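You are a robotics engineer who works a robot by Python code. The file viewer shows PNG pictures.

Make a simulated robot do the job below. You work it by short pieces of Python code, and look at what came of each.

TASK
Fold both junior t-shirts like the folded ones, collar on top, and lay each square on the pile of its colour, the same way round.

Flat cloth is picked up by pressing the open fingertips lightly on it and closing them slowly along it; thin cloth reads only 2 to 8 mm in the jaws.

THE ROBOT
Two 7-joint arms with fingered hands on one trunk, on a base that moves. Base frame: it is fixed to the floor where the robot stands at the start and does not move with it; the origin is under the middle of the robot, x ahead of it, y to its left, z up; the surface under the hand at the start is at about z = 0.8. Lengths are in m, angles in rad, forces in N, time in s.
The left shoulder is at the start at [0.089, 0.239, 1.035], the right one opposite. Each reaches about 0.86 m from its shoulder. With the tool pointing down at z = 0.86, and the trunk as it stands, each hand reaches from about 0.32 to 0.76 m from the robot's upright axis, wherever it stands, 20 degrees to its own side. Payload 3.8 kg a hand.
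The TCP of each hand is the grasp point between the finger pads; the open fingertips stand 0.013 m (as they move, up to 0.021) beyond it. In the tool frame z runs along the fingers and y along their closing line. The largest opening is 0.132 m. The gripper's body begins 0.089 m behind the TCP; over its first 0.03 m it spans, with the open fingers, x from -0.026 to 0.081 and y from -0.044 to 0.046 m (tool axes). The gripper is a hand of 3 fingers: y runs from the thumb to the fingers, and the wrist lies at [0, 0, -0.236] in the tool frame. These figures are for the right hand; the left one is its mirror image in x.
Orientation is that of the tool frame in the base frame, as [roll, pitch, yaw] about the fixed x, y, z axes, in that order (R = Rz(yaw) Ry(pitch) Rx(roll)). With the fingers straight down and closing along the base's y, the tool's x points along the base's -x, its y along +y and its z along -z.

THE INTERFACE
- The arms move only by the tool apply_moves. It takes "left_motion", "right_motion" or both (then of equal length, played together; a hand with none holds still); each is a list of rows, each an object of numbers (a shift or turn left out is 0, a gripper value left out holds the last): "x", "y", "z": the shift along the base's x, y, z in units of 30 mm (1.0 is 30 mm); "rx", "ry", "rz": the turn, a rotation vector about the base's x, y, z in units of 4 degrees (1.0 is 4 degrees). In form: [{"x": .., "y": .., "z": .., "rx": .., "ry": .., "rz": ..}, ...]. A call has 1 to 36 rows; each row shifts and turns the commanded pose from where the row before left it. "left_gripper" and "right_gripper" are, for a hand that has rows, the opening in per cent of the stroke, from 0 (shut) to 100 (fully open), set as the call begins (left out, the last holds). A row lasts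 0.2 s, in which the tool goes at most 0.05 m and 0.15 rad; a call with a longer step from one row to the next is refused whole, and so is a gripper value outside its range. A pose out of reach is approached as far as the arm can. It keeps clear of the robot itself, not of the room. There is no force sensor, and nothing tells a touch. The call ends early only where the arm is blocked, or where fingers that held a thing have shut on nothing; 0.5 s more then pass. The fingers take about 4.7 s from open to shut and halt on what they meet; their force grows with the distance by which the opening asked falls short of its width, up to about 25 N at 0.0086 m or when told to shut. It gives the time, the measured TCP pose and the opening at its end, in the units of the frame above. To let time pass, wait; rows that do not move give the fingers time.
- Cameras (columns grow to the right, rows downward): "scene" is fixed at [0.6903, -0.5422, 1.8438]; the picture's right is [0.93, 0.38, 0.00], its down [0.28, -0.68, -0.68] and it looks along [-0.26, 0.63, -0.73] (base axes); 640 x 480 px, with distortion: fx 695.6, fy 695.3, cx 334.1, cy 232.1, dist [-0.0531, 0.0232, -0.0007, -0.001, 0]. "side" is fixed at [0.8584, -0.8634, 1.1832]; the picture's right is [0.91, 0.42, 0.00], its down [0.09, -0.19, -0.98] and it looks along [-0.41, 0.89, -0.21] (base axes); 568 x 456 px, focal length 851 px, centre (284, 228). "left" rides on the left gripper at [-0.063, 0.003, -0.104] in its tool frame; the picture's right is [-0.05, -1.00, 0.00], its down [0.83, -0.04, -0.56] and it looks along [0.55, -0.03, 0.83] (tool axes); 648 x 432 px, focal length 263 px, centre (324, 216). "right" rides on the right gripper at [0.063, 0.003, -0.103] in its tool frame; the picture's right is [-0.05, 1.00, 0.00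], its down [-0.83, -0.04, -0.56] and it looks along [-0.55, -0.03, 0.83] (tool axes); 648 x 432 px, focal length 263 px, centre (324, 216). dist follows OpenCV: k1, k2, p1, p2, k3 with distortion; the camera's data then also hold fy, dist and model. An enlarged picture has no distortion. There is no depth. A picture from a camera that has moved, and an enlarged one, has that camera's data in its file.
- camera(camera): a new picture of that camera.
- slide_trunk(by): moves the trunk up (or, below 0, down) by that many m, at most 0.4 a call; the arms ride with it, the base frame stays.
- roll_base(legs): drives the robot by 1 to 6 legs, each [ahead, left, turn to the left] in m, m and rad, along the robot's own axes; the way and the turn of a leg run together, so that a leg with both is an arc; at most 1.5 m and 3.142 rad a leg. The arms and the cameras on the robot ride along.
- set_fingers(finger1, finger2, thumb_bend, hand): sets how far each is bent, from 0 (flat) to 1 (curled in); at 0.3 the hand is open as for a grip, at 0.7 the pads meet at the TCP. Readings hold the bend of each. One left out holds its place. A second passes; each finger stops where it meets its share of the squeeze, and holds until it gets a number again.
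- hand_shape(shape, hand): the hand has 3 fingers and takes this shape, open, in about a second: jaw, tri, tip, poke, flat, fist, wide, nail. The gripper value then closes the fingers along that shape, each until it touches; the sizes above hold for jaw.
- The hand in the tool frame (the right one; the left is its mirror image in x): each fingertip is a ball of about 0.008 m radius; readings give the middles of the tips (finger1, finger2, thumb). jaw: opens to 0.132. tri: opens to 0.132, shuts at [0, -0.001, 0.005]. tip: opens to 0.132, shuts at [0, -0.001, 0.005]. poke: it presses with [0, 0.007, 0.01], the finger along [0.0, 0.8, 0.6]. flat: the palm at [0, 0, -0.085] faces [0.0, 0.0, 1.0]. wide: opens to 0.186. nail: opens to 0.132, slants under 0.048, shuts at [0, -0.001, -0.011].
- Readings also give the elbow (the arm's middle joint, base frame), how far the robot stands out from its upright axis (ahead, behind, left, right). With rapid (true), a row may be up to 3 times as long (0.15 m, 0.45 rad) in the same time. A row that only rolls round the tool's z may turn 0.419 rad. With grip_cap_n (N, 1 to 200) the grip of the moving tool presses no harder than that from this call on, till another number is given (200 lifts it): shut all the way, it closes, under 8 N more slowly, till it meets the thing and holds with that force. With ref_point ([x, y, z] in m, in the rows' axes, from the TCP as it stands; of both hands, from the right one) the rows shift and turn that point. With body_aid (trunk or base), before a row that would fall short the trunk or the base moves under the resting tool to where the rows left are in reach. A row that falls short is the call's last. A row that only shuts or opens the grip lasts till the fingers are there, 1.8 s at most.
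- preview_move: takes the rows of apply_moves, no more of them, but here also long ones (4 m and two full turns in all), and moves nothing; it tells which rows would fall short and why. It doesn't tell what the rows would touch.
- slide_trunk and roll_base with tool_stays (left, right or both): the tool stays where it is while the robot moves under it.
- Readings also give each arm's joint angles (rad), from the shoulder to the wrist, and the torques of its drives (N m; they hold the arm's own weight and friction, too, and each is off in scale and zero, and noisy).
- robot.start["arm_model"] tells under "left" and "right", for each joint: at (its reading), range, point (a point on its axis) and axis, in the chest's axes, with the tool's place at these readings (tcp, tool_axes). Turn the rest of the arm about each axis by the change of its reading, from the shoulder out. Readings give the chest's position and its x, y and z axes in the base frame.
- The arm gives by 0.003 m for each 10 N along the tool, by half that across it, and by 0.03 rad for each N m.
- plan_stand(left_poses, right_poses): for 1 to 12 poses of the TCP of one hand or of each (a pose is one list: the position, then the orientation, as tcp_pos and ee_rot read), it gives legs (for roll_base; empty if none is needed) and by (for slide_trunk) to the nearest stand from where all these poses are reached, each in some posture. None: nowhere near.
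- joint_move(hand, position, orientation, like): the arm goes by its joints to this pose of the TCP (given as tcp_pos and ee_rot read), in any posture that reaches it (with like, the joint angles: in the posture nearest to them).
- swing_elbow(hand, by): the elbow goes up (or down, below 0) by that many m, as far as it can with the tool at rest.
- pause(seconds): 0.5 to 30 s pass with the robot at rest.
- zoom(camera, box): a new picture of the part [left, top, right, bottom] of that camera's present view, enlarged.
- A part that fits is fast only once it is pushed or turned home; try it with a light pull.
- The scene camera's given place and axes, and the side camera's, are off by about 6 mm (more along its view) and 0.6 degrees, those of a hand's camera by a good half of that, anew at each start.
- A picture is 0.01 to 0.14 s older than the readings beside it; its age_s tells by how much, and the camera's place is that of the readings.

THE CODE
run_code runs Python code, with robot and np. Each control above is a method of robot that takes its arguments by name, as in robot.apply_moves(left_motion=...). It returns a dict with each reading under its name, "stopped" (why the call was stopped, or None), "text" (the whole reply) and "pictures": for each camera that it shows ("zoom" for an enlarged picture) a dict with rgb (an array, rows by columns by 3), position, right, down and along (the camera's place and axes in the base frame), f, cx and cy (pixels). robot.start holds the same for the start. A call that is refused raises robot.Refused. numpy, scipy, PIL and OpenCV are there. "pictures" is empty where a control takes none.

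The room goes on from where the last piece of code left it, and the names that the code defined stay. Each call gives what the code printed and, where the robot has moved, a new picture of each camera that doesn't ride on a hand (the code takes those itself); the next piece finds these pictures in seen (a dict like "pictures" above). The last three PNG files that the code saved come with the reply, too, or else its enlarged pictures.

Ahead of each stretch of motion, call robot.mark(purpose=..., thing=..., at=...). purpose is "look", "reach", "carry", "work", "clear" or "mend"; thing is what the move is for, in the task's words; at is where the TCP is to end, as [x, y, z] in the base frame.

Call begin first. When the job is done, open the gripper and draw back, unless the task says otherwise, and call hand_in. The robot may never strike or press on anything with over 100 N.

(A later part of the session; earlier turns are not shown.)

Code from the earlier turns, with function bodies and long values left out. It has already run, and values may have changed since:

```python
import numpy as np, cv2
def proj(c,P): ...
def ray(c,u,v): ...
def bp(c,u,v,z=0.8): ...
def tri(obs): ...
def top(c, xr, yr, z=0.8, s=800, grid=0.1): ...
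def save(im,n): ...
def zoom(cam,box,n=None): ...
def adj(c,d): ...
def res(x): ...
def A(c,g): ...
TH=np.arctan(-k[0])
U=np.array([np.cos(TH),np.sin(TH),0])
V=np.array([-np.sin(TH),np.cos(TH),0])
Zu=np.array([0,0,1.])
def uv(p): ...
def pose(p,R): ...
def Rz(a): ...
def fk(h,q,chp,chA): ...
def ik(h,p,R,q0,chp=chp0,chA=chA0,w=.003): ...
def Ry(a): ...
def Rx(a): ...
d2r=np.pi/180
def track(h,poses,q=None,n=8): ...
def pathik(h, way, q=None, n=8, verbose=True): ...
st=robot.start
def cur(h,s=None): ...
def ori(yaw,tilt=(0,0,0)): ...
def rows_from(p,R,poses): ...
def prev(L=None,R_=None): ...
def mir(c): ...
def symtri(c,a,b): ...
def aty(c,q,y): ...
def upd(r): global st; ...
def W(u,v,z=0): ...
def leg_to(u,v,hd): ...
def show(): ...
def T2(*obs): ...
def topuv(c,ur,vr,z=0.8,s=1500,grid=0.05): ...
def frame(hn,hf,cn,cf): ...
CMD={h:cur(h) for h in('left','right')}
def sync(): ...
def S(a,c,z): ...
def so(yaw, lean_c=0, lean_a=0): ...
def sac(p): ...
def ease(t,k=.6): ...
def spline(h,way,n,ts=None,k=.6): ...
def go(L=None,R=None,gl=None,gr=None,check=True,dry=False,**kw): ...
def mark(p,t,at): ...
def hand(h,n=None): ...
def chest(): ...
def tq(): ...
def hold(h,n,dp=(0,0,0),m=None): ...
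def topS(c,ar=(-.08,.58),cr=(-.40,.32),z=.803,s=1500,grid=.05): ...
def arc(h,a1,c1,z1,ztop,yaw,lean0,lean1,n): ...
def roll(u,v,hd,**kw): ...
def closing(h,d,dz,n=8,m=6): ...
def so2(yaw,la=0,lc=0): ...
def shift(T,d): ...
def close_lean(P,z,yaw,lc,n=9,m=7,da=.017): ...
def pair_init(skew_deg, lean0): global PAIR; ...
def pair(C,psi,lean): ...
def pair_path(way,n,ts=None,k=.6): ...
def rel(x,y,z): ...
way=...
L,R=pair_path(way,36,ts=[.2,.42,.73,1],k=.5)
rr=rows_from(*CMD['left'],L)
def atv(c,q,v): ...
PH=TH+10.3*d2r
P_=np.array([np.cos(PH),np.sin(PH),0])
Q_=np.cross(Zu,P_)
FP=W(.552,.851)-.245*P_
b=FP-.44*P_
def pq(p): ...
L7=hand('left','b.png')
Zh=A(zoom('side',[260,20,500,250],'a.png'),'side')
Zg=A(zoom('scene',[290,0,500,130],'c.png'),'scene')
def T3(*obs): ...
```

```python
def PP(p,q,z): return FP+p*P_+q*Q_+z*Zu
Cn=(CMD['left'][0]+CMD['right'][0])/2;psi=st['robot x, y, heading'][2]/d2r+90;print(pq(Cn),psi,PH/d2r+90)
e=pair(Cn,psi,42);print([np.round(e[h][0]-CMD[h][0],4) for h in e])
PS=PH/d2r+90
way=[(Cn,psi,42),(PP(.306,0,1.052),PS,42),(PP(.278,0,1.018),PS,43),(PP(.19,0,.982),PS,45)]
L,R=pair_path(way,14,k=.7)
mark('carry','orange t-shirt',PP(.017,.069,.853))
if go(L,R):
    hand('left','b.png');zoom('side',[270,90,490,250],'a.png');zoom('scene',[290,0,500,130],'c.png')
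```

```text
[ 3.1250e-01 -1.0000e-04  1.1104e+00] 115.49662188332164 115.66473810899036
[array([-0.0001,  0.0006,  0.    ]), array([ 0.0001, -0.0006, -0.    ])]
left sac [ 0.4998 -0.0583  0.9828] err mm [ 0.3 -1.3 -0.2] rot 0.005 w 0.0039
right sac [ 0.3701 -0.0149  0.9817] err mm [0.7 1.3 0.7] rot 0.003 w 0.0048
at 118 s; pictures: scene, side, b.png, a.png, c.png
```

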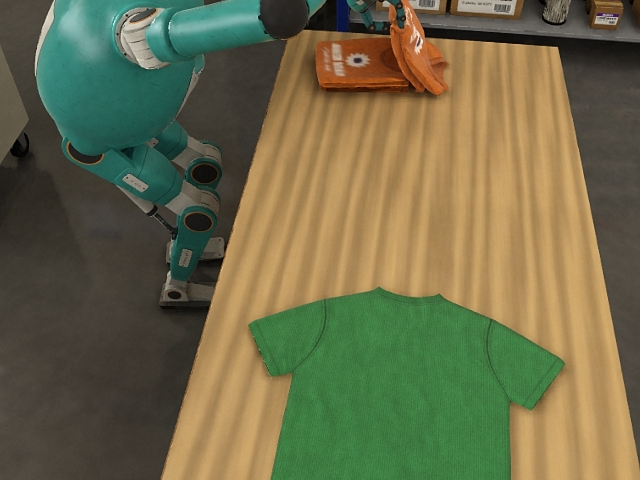

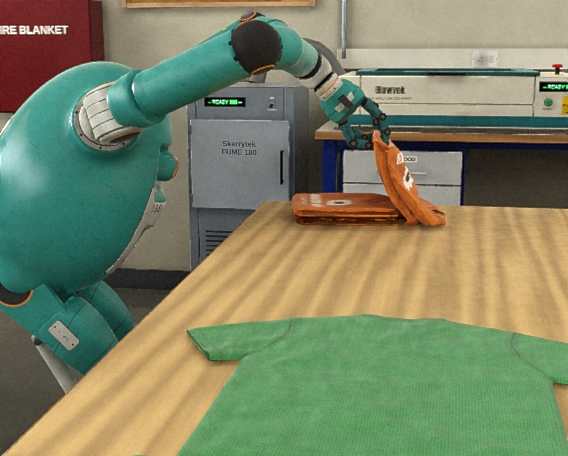

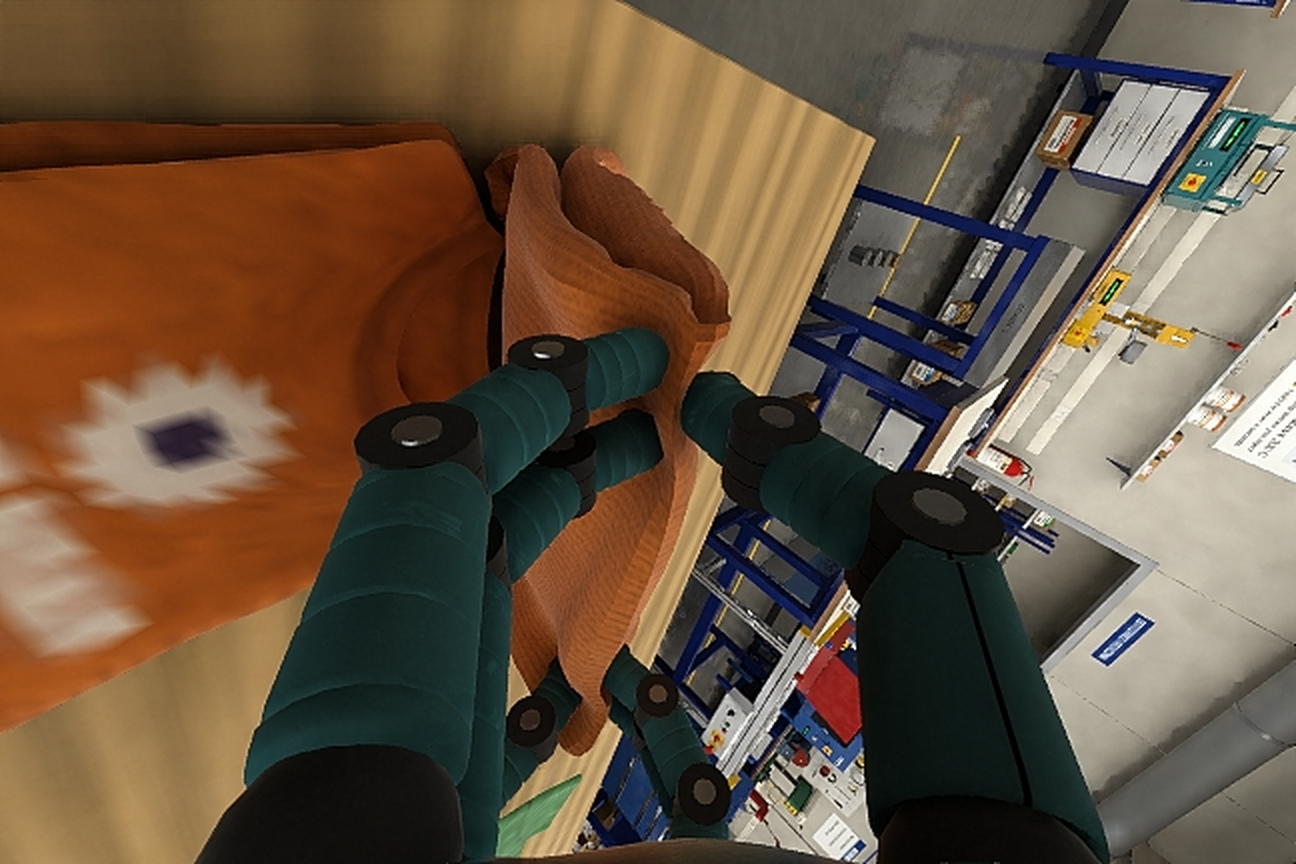

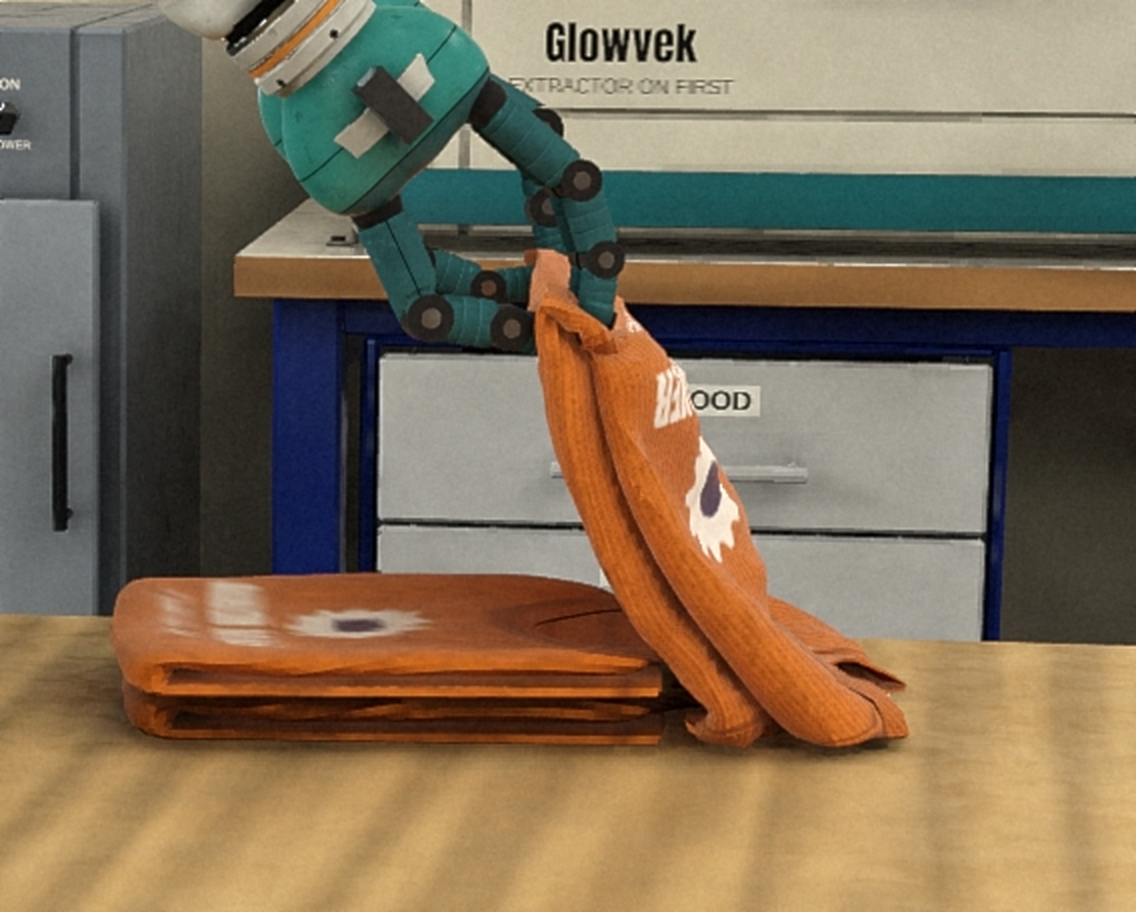

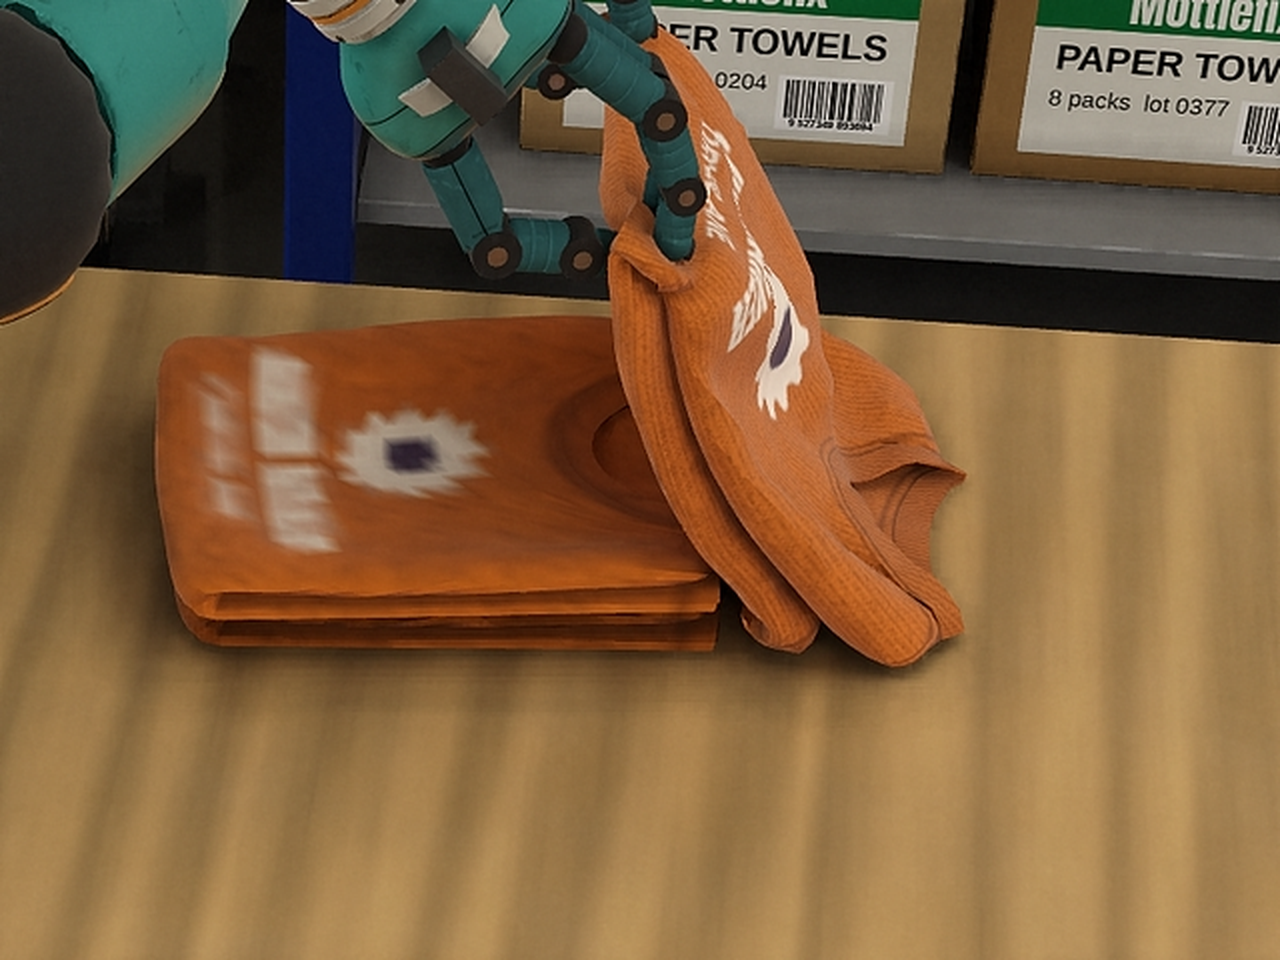

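```python
way=[(PP(.19,0,.982),PS,45),(PP(.13,0,.98),PS,46),(PP(.075,0,.948),PS,47)]
L,R=pair_path(way,11,k=.7)
if go(L,R):
    hand('left','b.png');zoom('side',[260,110,450,250],'a.png');zoom('scene',[280,0,470,130],'c.png')
```

```text
left sac [ 0.4612 -0.1657  0.949 ] err mm [ 1.2 -1.  -0.1] rot 0.006 w 0.0039
right sac [ 0.3317 -0.1234  0.9473] err mm [0.4 1.6 0.4] rot 0.007 w 0.0046
at 121 s; pictures: scene, side, b.png, a.png, c.png
```

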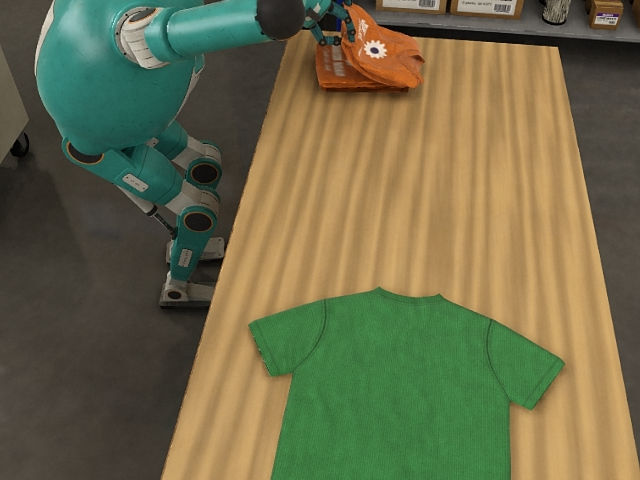

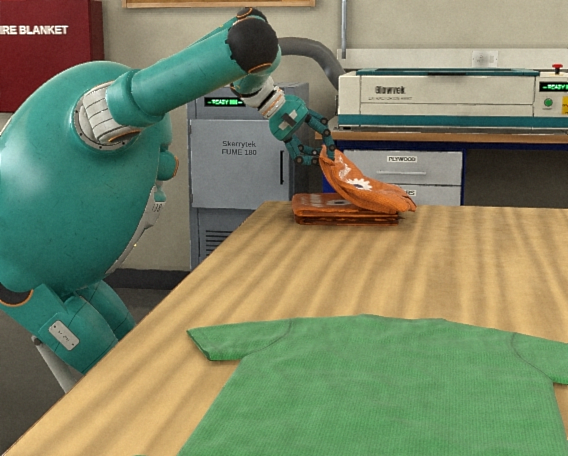

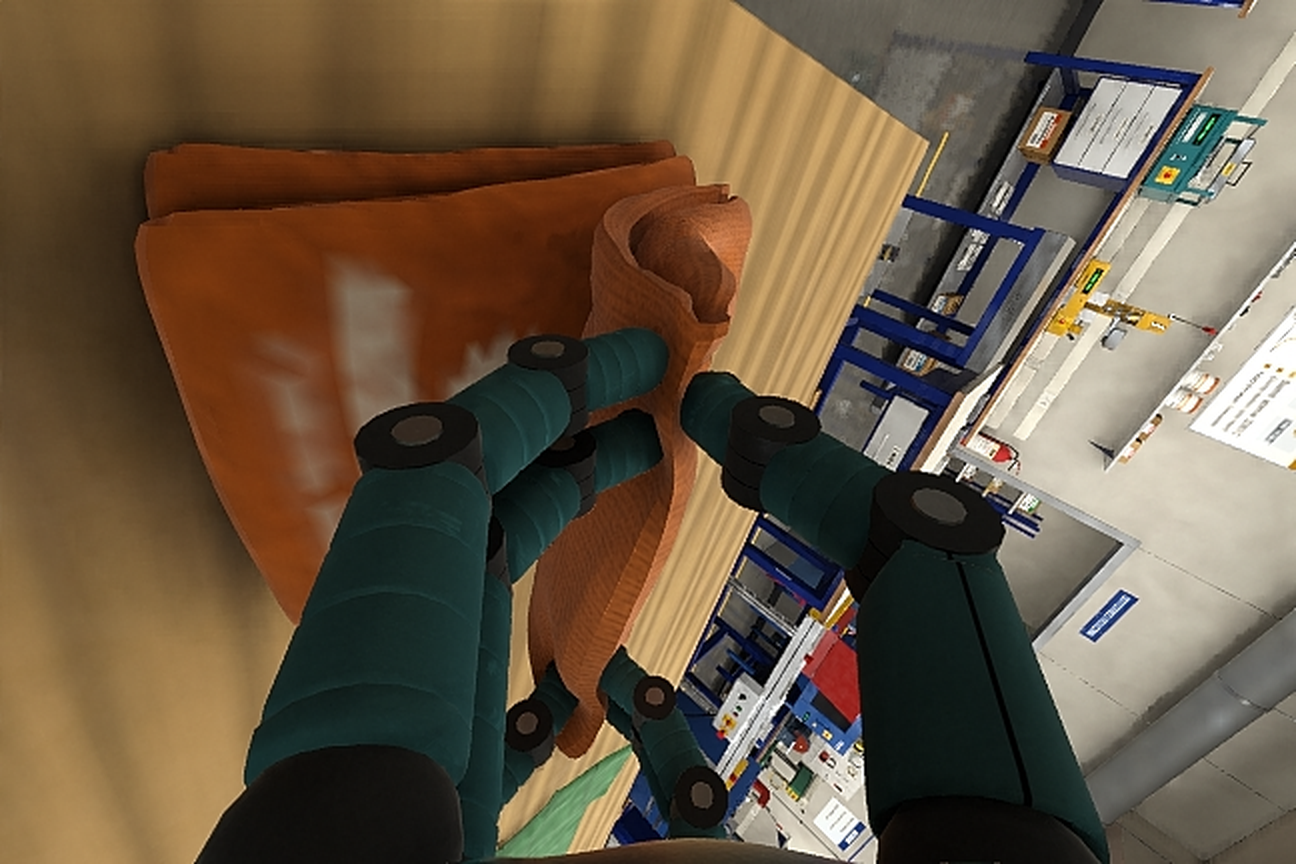

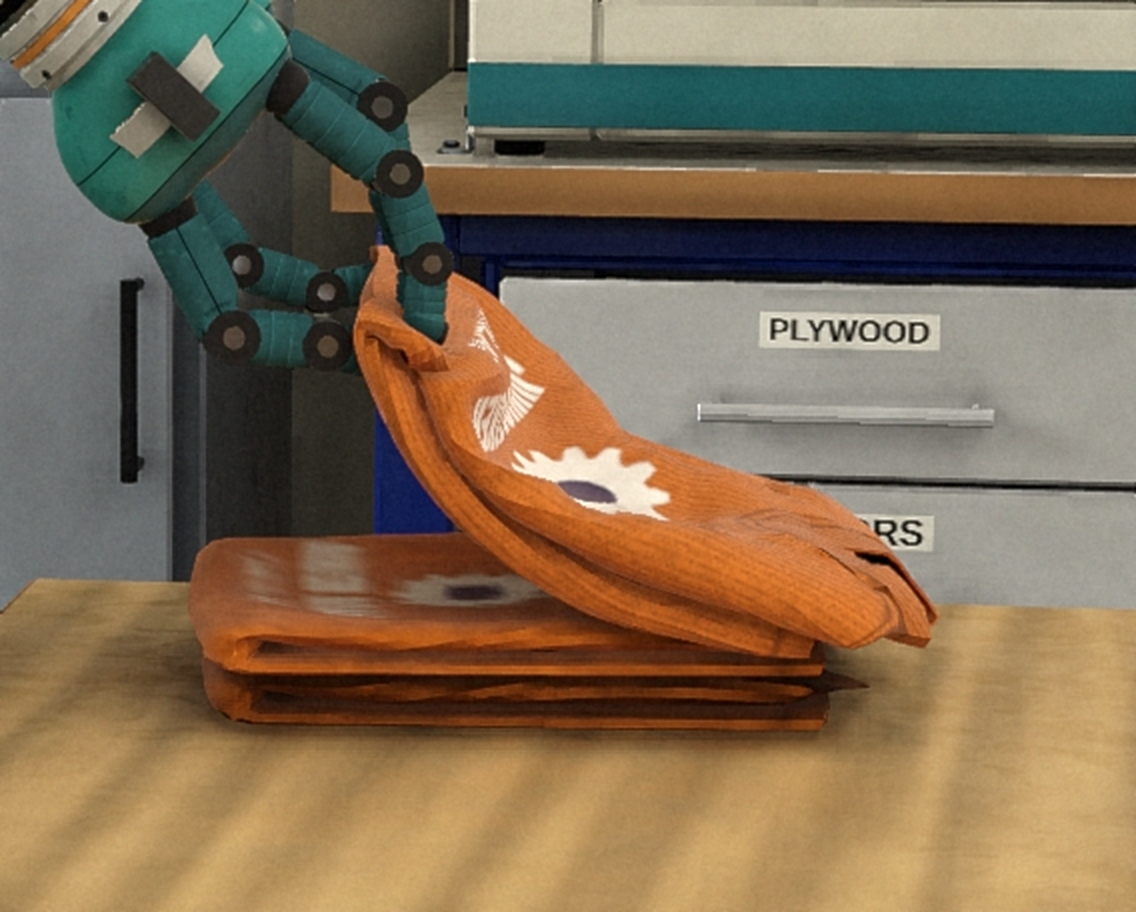

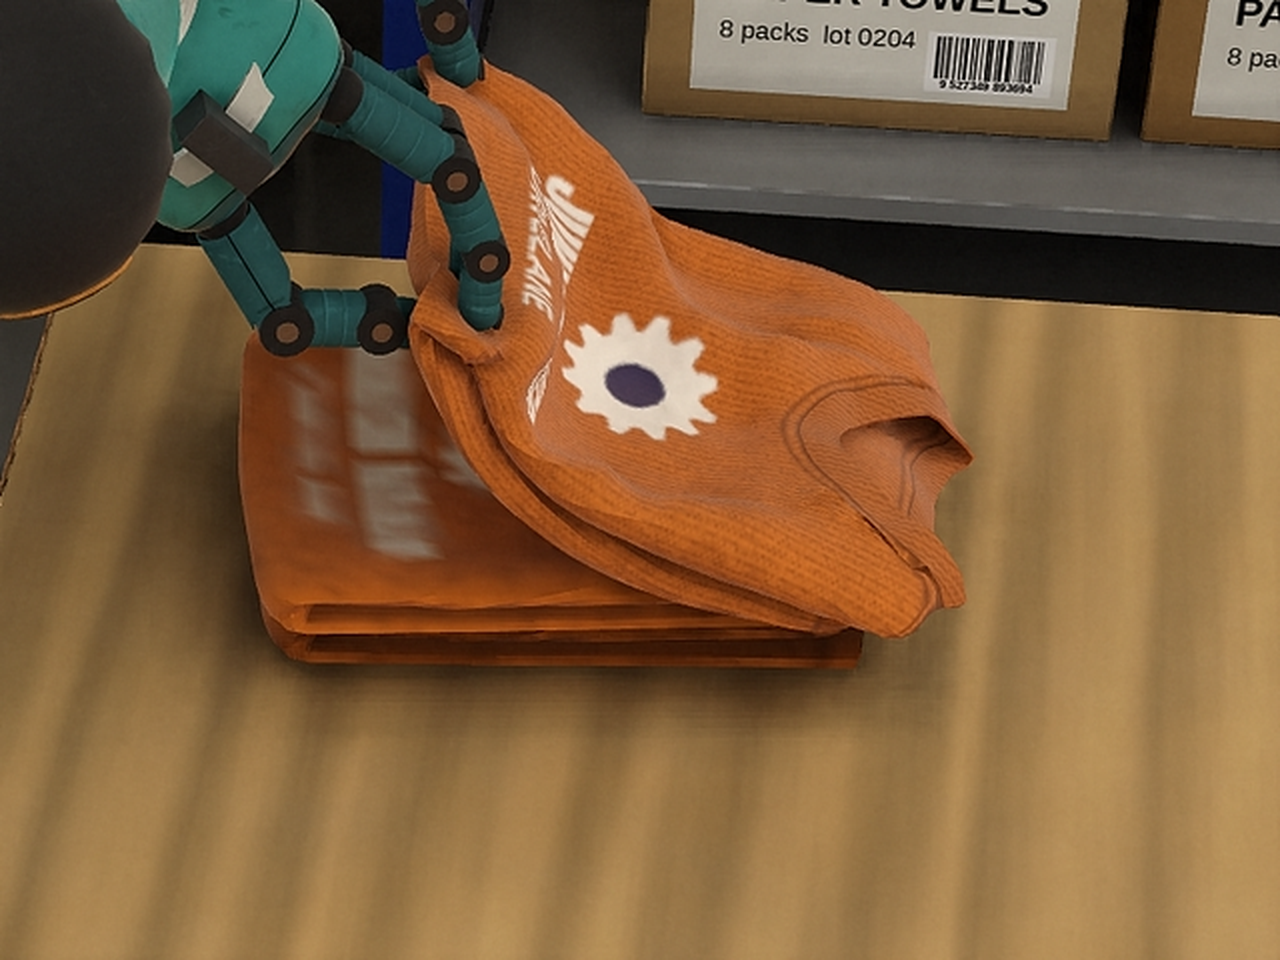

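```python
Zh=A(zoom('side',[260,110,450,250]),'side');Zg=A(zoom('scene',[280,0,470,130]),'scene')
print('near tip',T3((Zh,926,645),(Zg,962,603)));print('far tip',T3((Zh,937,617),(Zg,973,459)))
print('logo',T3((Zh,587,491),(Zg,634,384)));print('near shoulder',T3((Zh,850,647),(Zg,893,637)))
print('pile hem corner',T3((Zh,822,672),(Zg,862,632)),'ref',pq(W(.55,.7426,.8215)))
L8=hand('left');print('far side',pq(bp(L8,690/2,186/2,.835)),'pile far side',pq(bp(L8,680/2,157/2,.825)))
```

```text
near tip (array([ 0.2597, -0.111 ,  0.8329]), [[0.1, 0.1], [0.0, 0.1]])
far tip (array([ 0.2821, -0.0031,  0.8226]), [[-0.2, 0.1], [0.3, 0.1]])
logo (array([ 0.1459, -0.0244,  0.8743]), [[-0.8, 0.2], [0.8, 0.1]])
near shoulder (array([ 0.2292, -0.1366,  0.8372]), [[1.1, 0.0], [-1.0, 0.1]])
pile hem corner (array([ 0.2226, -0.1142,  0.8237]), [[0.5, 0.1], [-0.4, 0.1]]) ref [ 0.2237 -0.1063  0.8215]
far side [0.2284 0.0781 0.835 ] pile far side [0.2293 0.0892 0.825 ]
at 121 s; pictures: 241_zoom.png, 242_zoom.png
```

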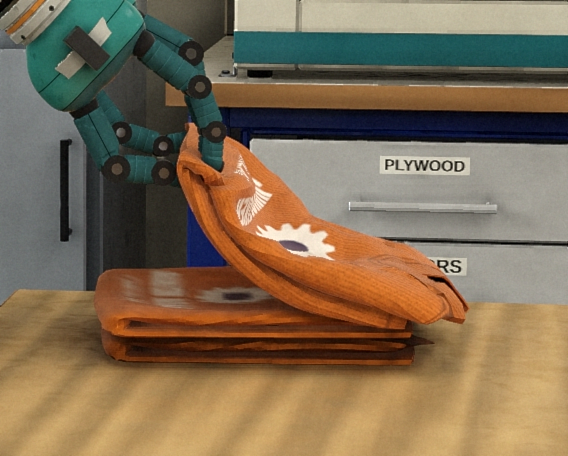

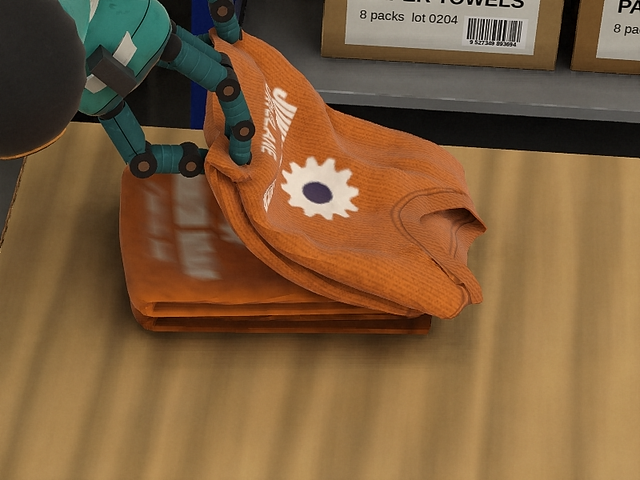

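```python
z1=A(zoom('side',[270,90,490,250]),'side');g1=A(zoom('scene',[290,0,500,130]),'scene')
print('stage1 near tip',T3((z1,906,735),(g1,962,633)),'far tip',T3((z1,906,687),(g1,966,474)),'logo',T3((z1,711,487),(g1,783,336)),'near sh',T3((z1,845,745),(g1,897,666)),'hem near',T3((z1,735,746),(g1,790,652)))
z0=A(zoom('side',[260,20,500,250]),'side')
def atq(c,q,v):
    d=ray(c,q[0]/2,q[1]/2);return pq(c['position']+d*(v-(c['position']-FP)@Q_)/(d@Q_))
print('hang far tip',atq(z0,(835,668),.025),'near',atq(z0,(815,684),-.085))
def topP(c,z,pr=(-.06,.34),qr=(-.19,.19),s=2200):
    c=dict(c);M=np.array([P_,Q_,Zu]);c['position']=M@(c['position']-FP)
    for k in('right','down','along'):c[k]=M@c[k]
    return top(c,pr,qr,z,s,.05)
save(topP(Zg,.845),'a.png');R8=hand('right','b.png');save(topP(L8,.835),'c.png')
print('neck',T3((Zh,858,552),(Zg,903,418)),'front neck',T3((Zh,790,523),(Zg,783,428)))
```

```text
stage1 near tip (array([ 0.328 , -0.1029,  0.804 ]), [[0.1, 0.1], [0.0, 0.1]]) far tip (array([0.3522, 0.0169, 0.8005]), [[-0.3, 0.1], [0.4, 0.1]]) logo (array([ 0.2564, -0.0217,  0.8959]), [[-0.1, 0.1], [0.1, 0.1]]) near sh (array([ 0.2978, -0.1244,  0.8043]), [[-0.8, 0.2], [0.9, 0.1]]) hem near (array([ 0.256 , -0.1068,  0.8002]), [[-0.1, 0.1], [0.2, 0.1]])
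hang far tip [0.3558 0.025  0.8601] near [ 0.3219 -0.085   0.8697]
neck (array([ 0.25  , -0.0148,  0.8496]), [[0.5, 0.1], [-0.4, 0.1]]) front neck (array([ 0.2098, -0.0426,  0.865 ]), [[-13.5, 0.7], [13.4, -0.0]])
at 121 s; pictures: a.png, b.png, c.png
```

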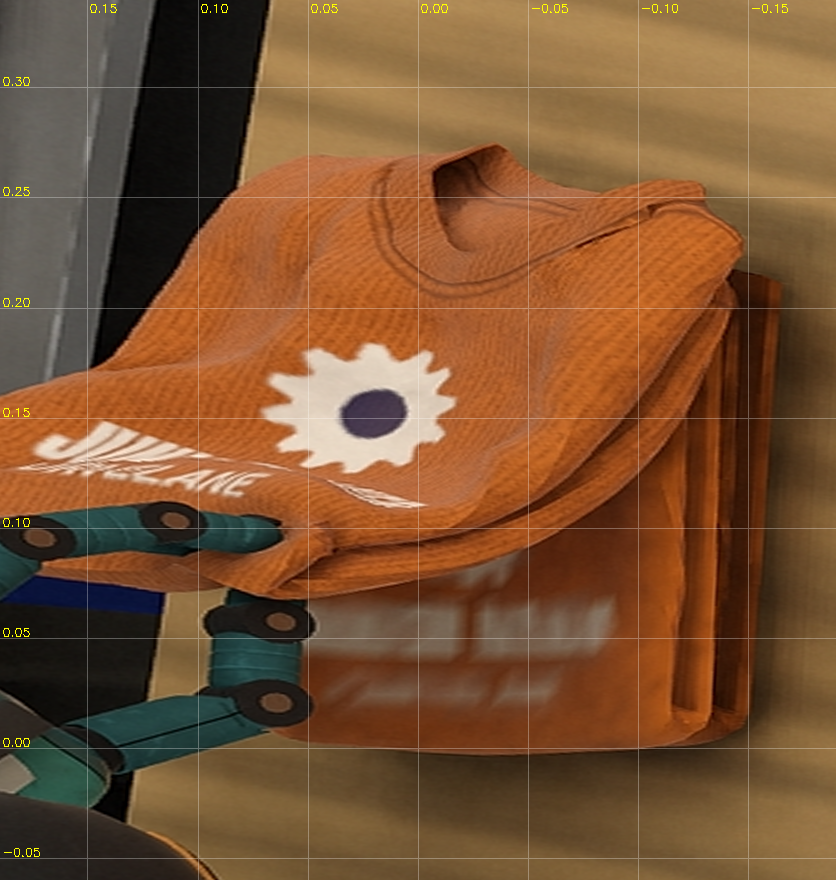

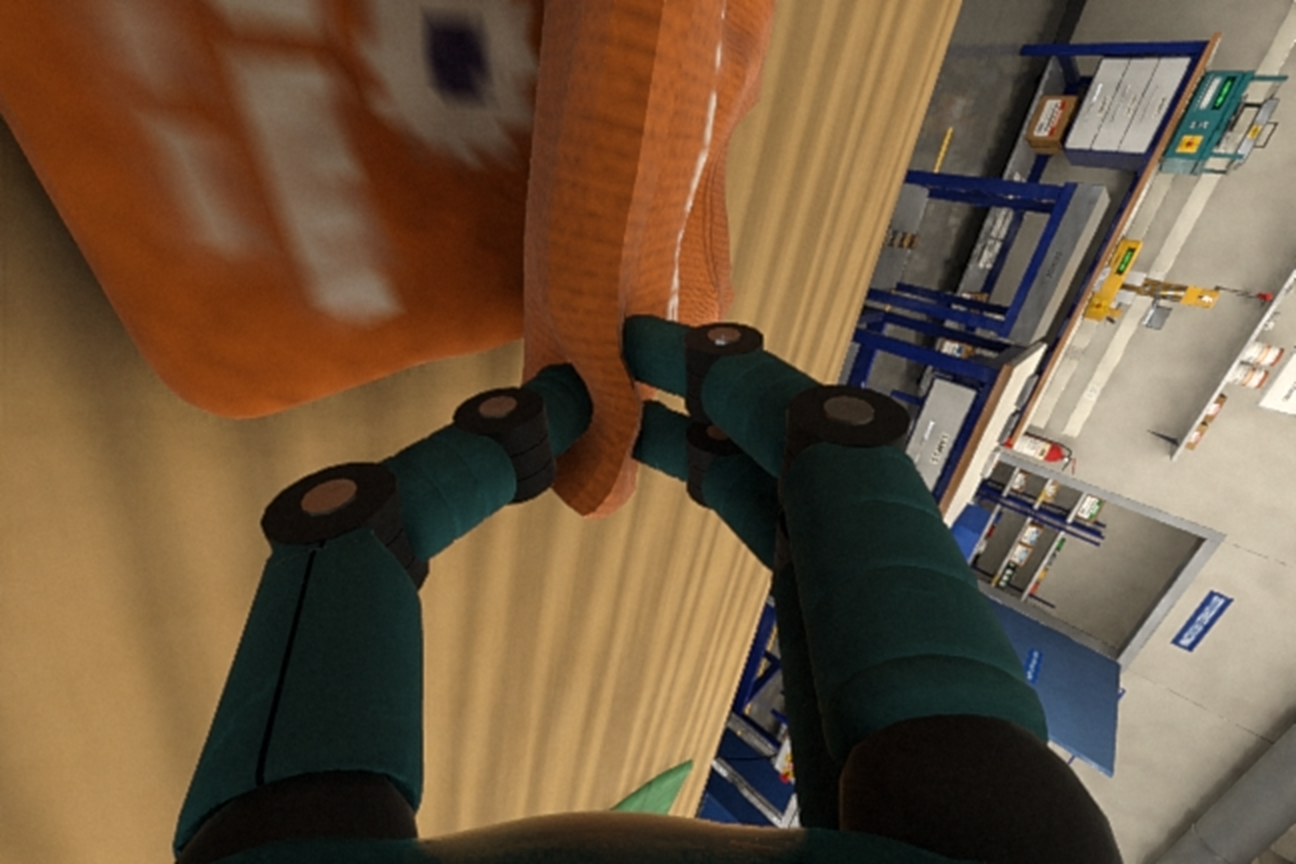

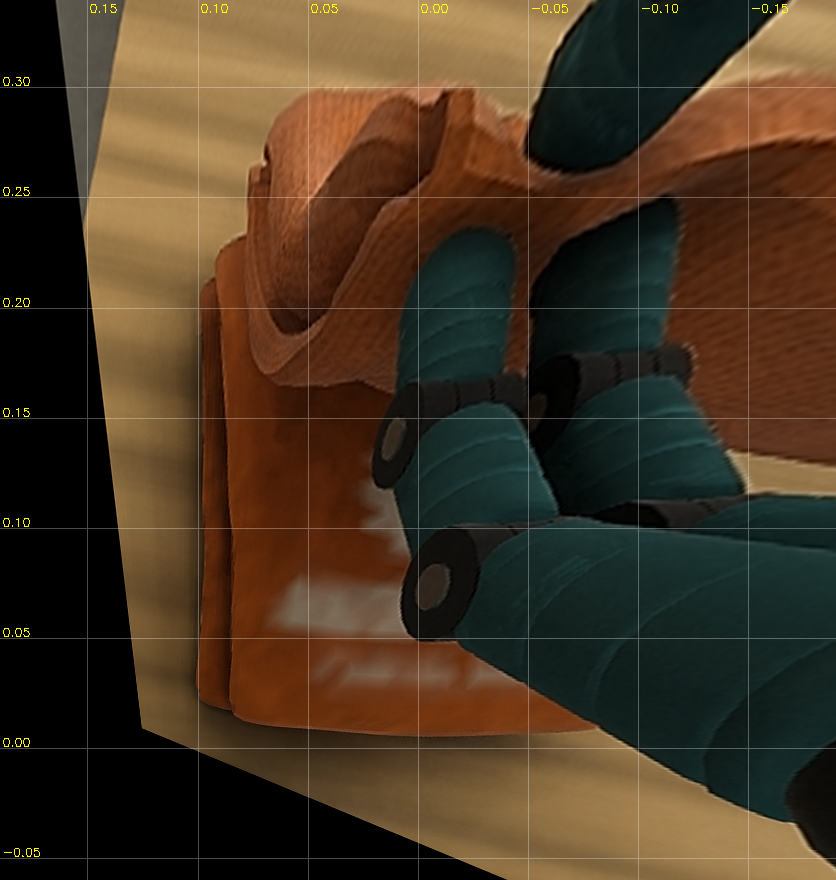

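```python
way=[(PP(.075,0,.948),PS,47),(PP(.040,.013,.915),PS+5,48),(PP(.012,.004,.861),PS+9,50)]
L,R=pair_path(way,12,k=.7)
def lookpile():
    global Zh,Zg
    Zh=A(zoom('side',[260,140,430,250],'a.png'),'side');Zg=A(zoom('scene',[280,0,450,120]),'scene');save(topP(Zg,.85),'c.png');return hand('left','b.png')
if go(L,R): L9=lookpile()
```

```text
PREVIEW right hand would fall short: row 9, 10, 11 (row 9: joint 1, 4 at its end (1 is at the shoulder); short by 0.006 m and 0.0 rad; the last pose is in reach with the trunk moved by 0.05 m; with body_aid the robot looks for a place from which the rows are in reach)
left fingertips at the last pose, as now bent (base frame): [[0.05, 0.936, 0.853], [0.065, 0.917, 0.856], [0.065, 0.934, 0.868]]
right fingertips at the last pose, as now bent (base frame): [[0.13, 0.825, 0.858], [0.145, 0.806, 0.86], [0.127, 0.806, 0.846]]
at 121 s; pictures: scene, side
```

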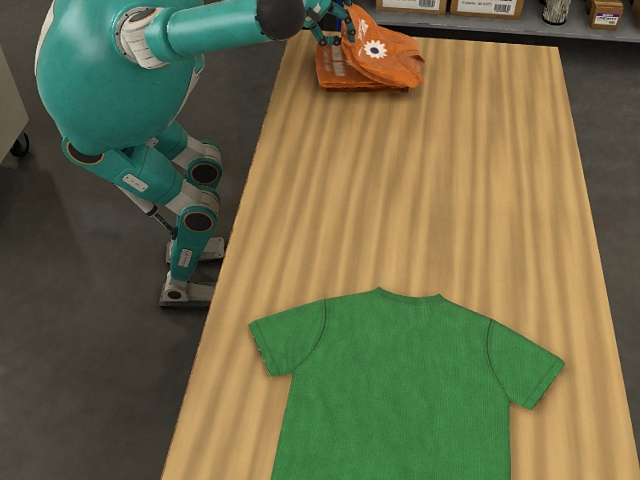

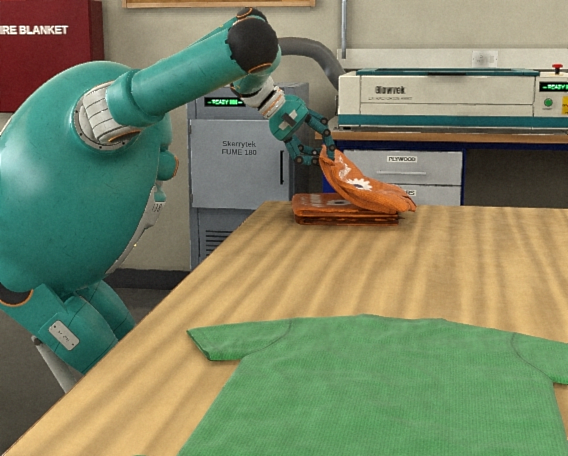

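```python
way=[(PP(.075,0,.948),PS,47),(PP(.040,.013,.915),PS+5,43),(PP(.012,.004,.861),PS+9,41)]
L,R=pair_path(way,12,k=.7)
if go(L,R): L9=lookpile();show()
```

```text
left sac [ 0.4399 -0.2371  0.8629] err mm [ 0.5 -0.8  1. ] rot 0.004 w 0.0041
right sac [ 0.3191 -0.1744  0.8644] err mm [0.1 2.3 4.3] rot 0.011 w 0.0048
t 123.5 base uv [-0.1214  0.7327] hd 10.1 chest [-0.2663, 0.6946, 1.0422]
left uv [0.3014 0.8786 0.8629] w 0.0041 q [2.503, 0.833, -1.848, 2.48, -2.096, 1.48, 2.482] tips [[-0.0118, 0.0065, 0.004], [0.0119, 0.0059, 0.005], [-0.0002, -0.011, 0.0039]]
right uv [0.3436 0.7492 0.8644] w 0.0048 q [2.269, 1.042, -1.665, 2.503, -2.265, 1.4, -1.295] tips [[0.0115, 0.0044, 0.0055], [-0.012, 0.0032, 0.0048], [-0.0003, -0.0164, 0.0025]]
at 124 s; pictures: scene, side, a.png, c.png, b.png
```

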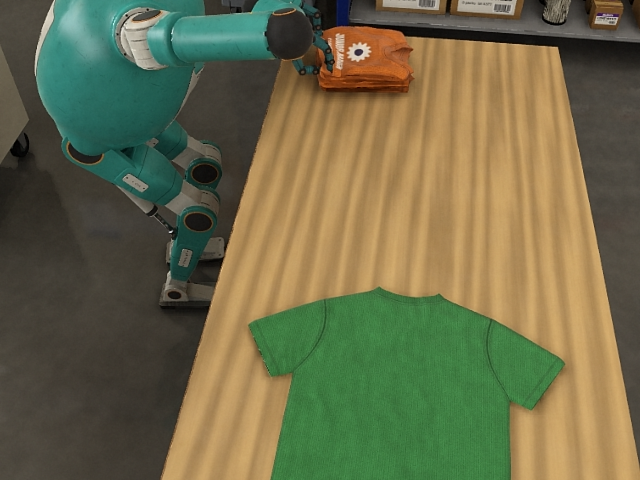

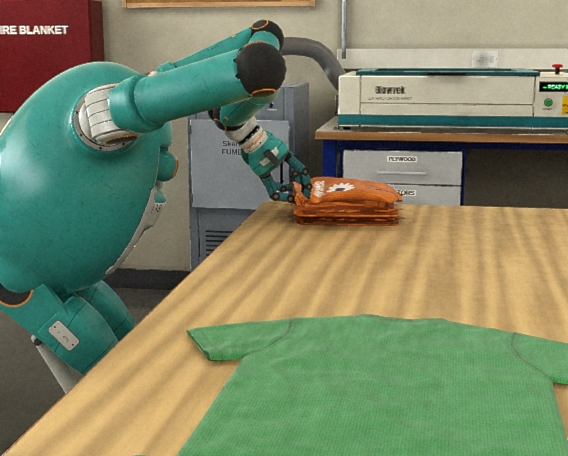

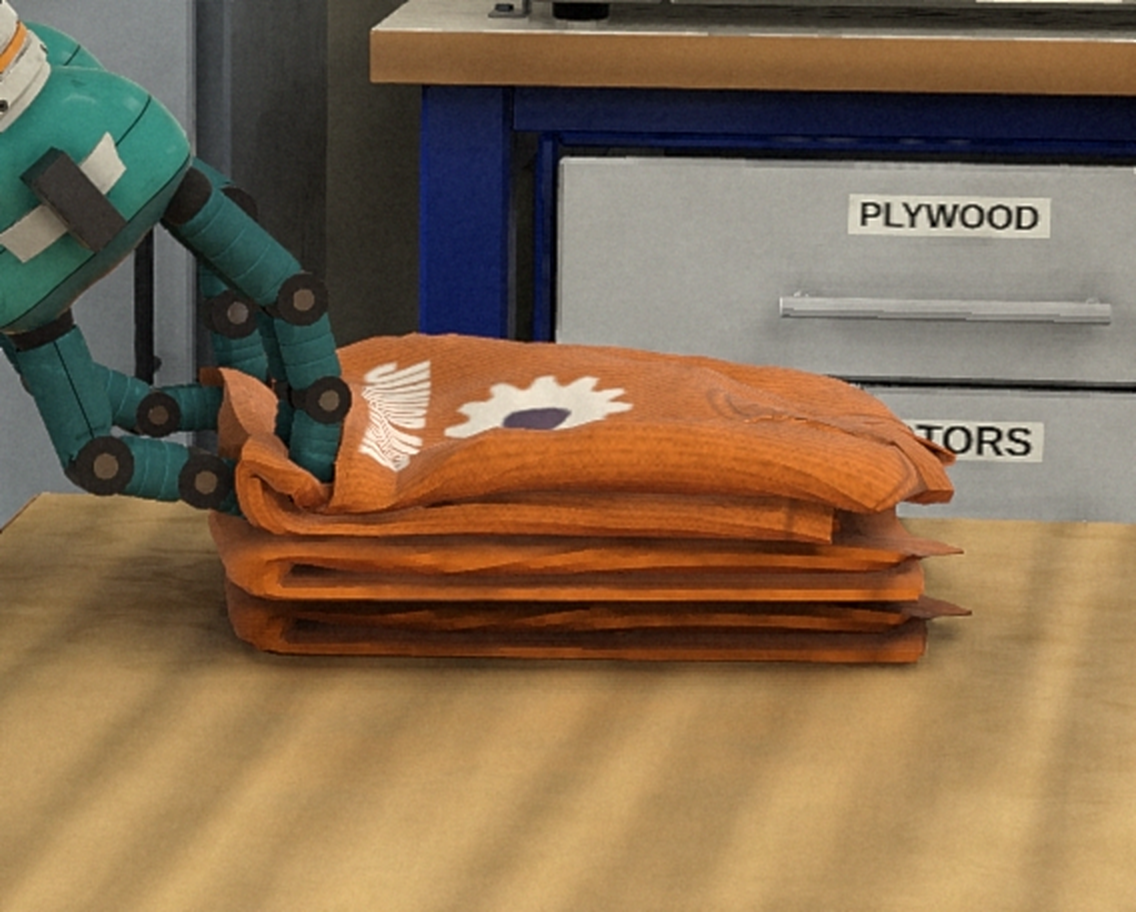

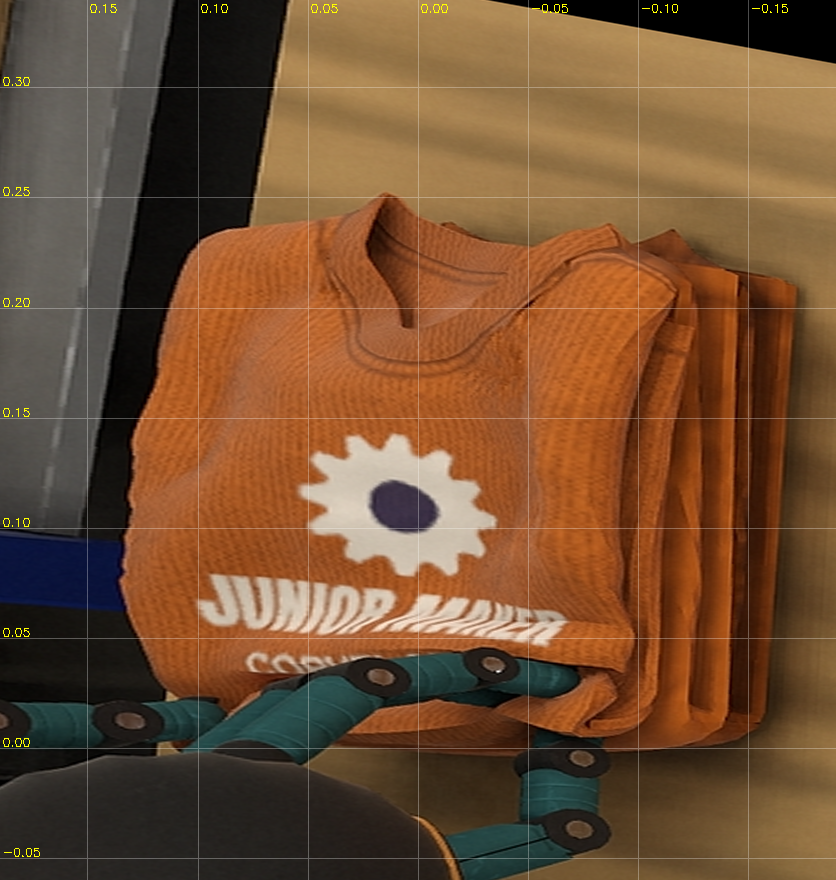

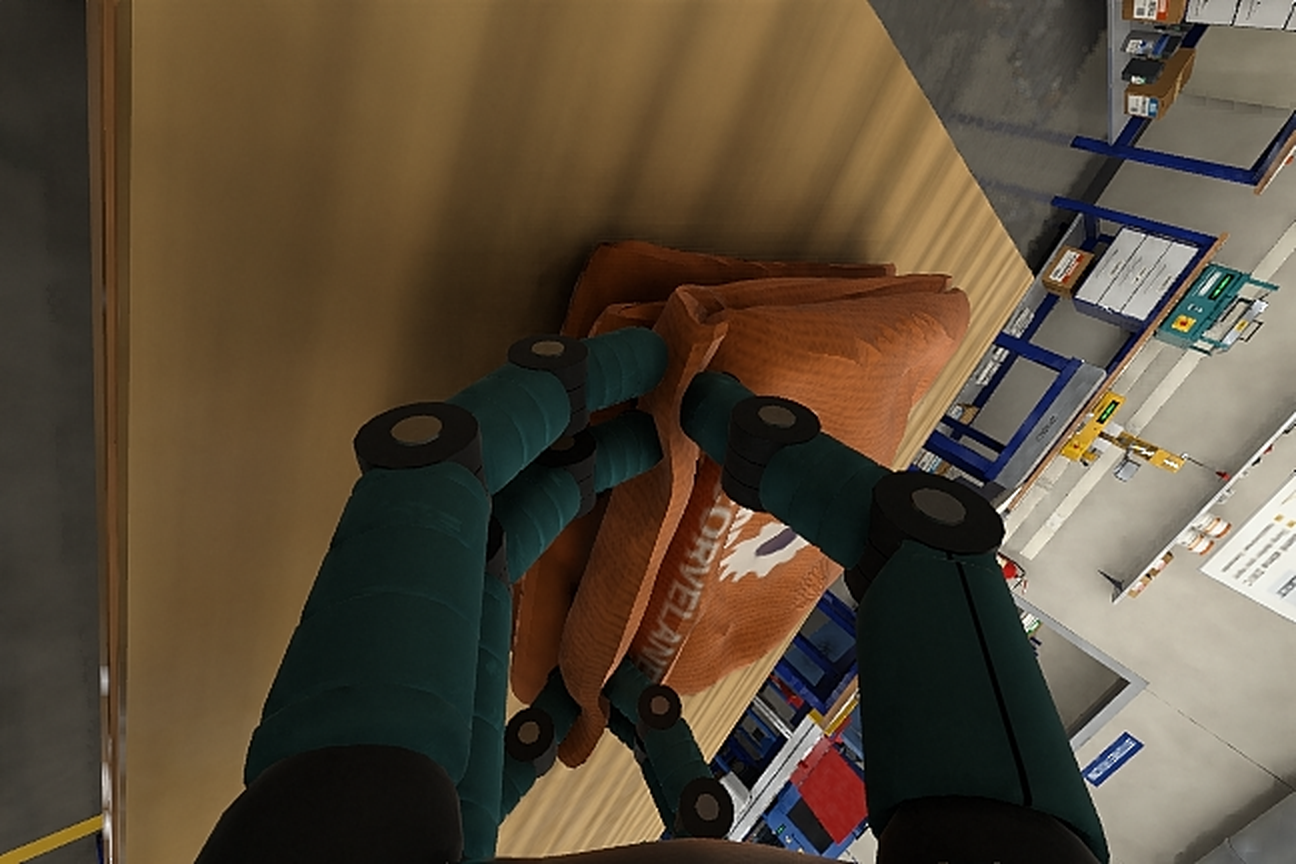

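```python
way=[(PP(.012,.004,.861),PS+9,41),(PP(.010,-.007,.864),PS+11.5,35)]
L,R=pair_path(way,4,k=.8)
if go(L,R): L9=lookpile();save(topP(L9,.842),'b.png');tq()
```

```text
left sac [ 0.4277 -0.2381  0.8656] err mm [ 0.2 -0.7  1. ] rot 0.006 w 0.0039
right sac [ 0.3098 -0.1697  0.8655] err mm [0.3 2.6 2.1] rot 0.008 w 0.0048
  tq [11.5, 4.96, 3.35, -0.76, 0.09, 0.72, -0.14] [10.15, 3.55, 2.59, -1.21, 0.55, 0.99, -0.14]
  tips [[-0.0118, 0.0065, 0.004], [0.0119, 0.0059, 0.005], [-0.0002, -0.011, 0.0039]] [[0.0115, 0.0044, 0.0055], [-0.012, 0.0032, 0.0048], [-0.0003, -0.0164, 0.0025]]
at 126 s; pictures: scene, side, a.png, c.png, b.png
```

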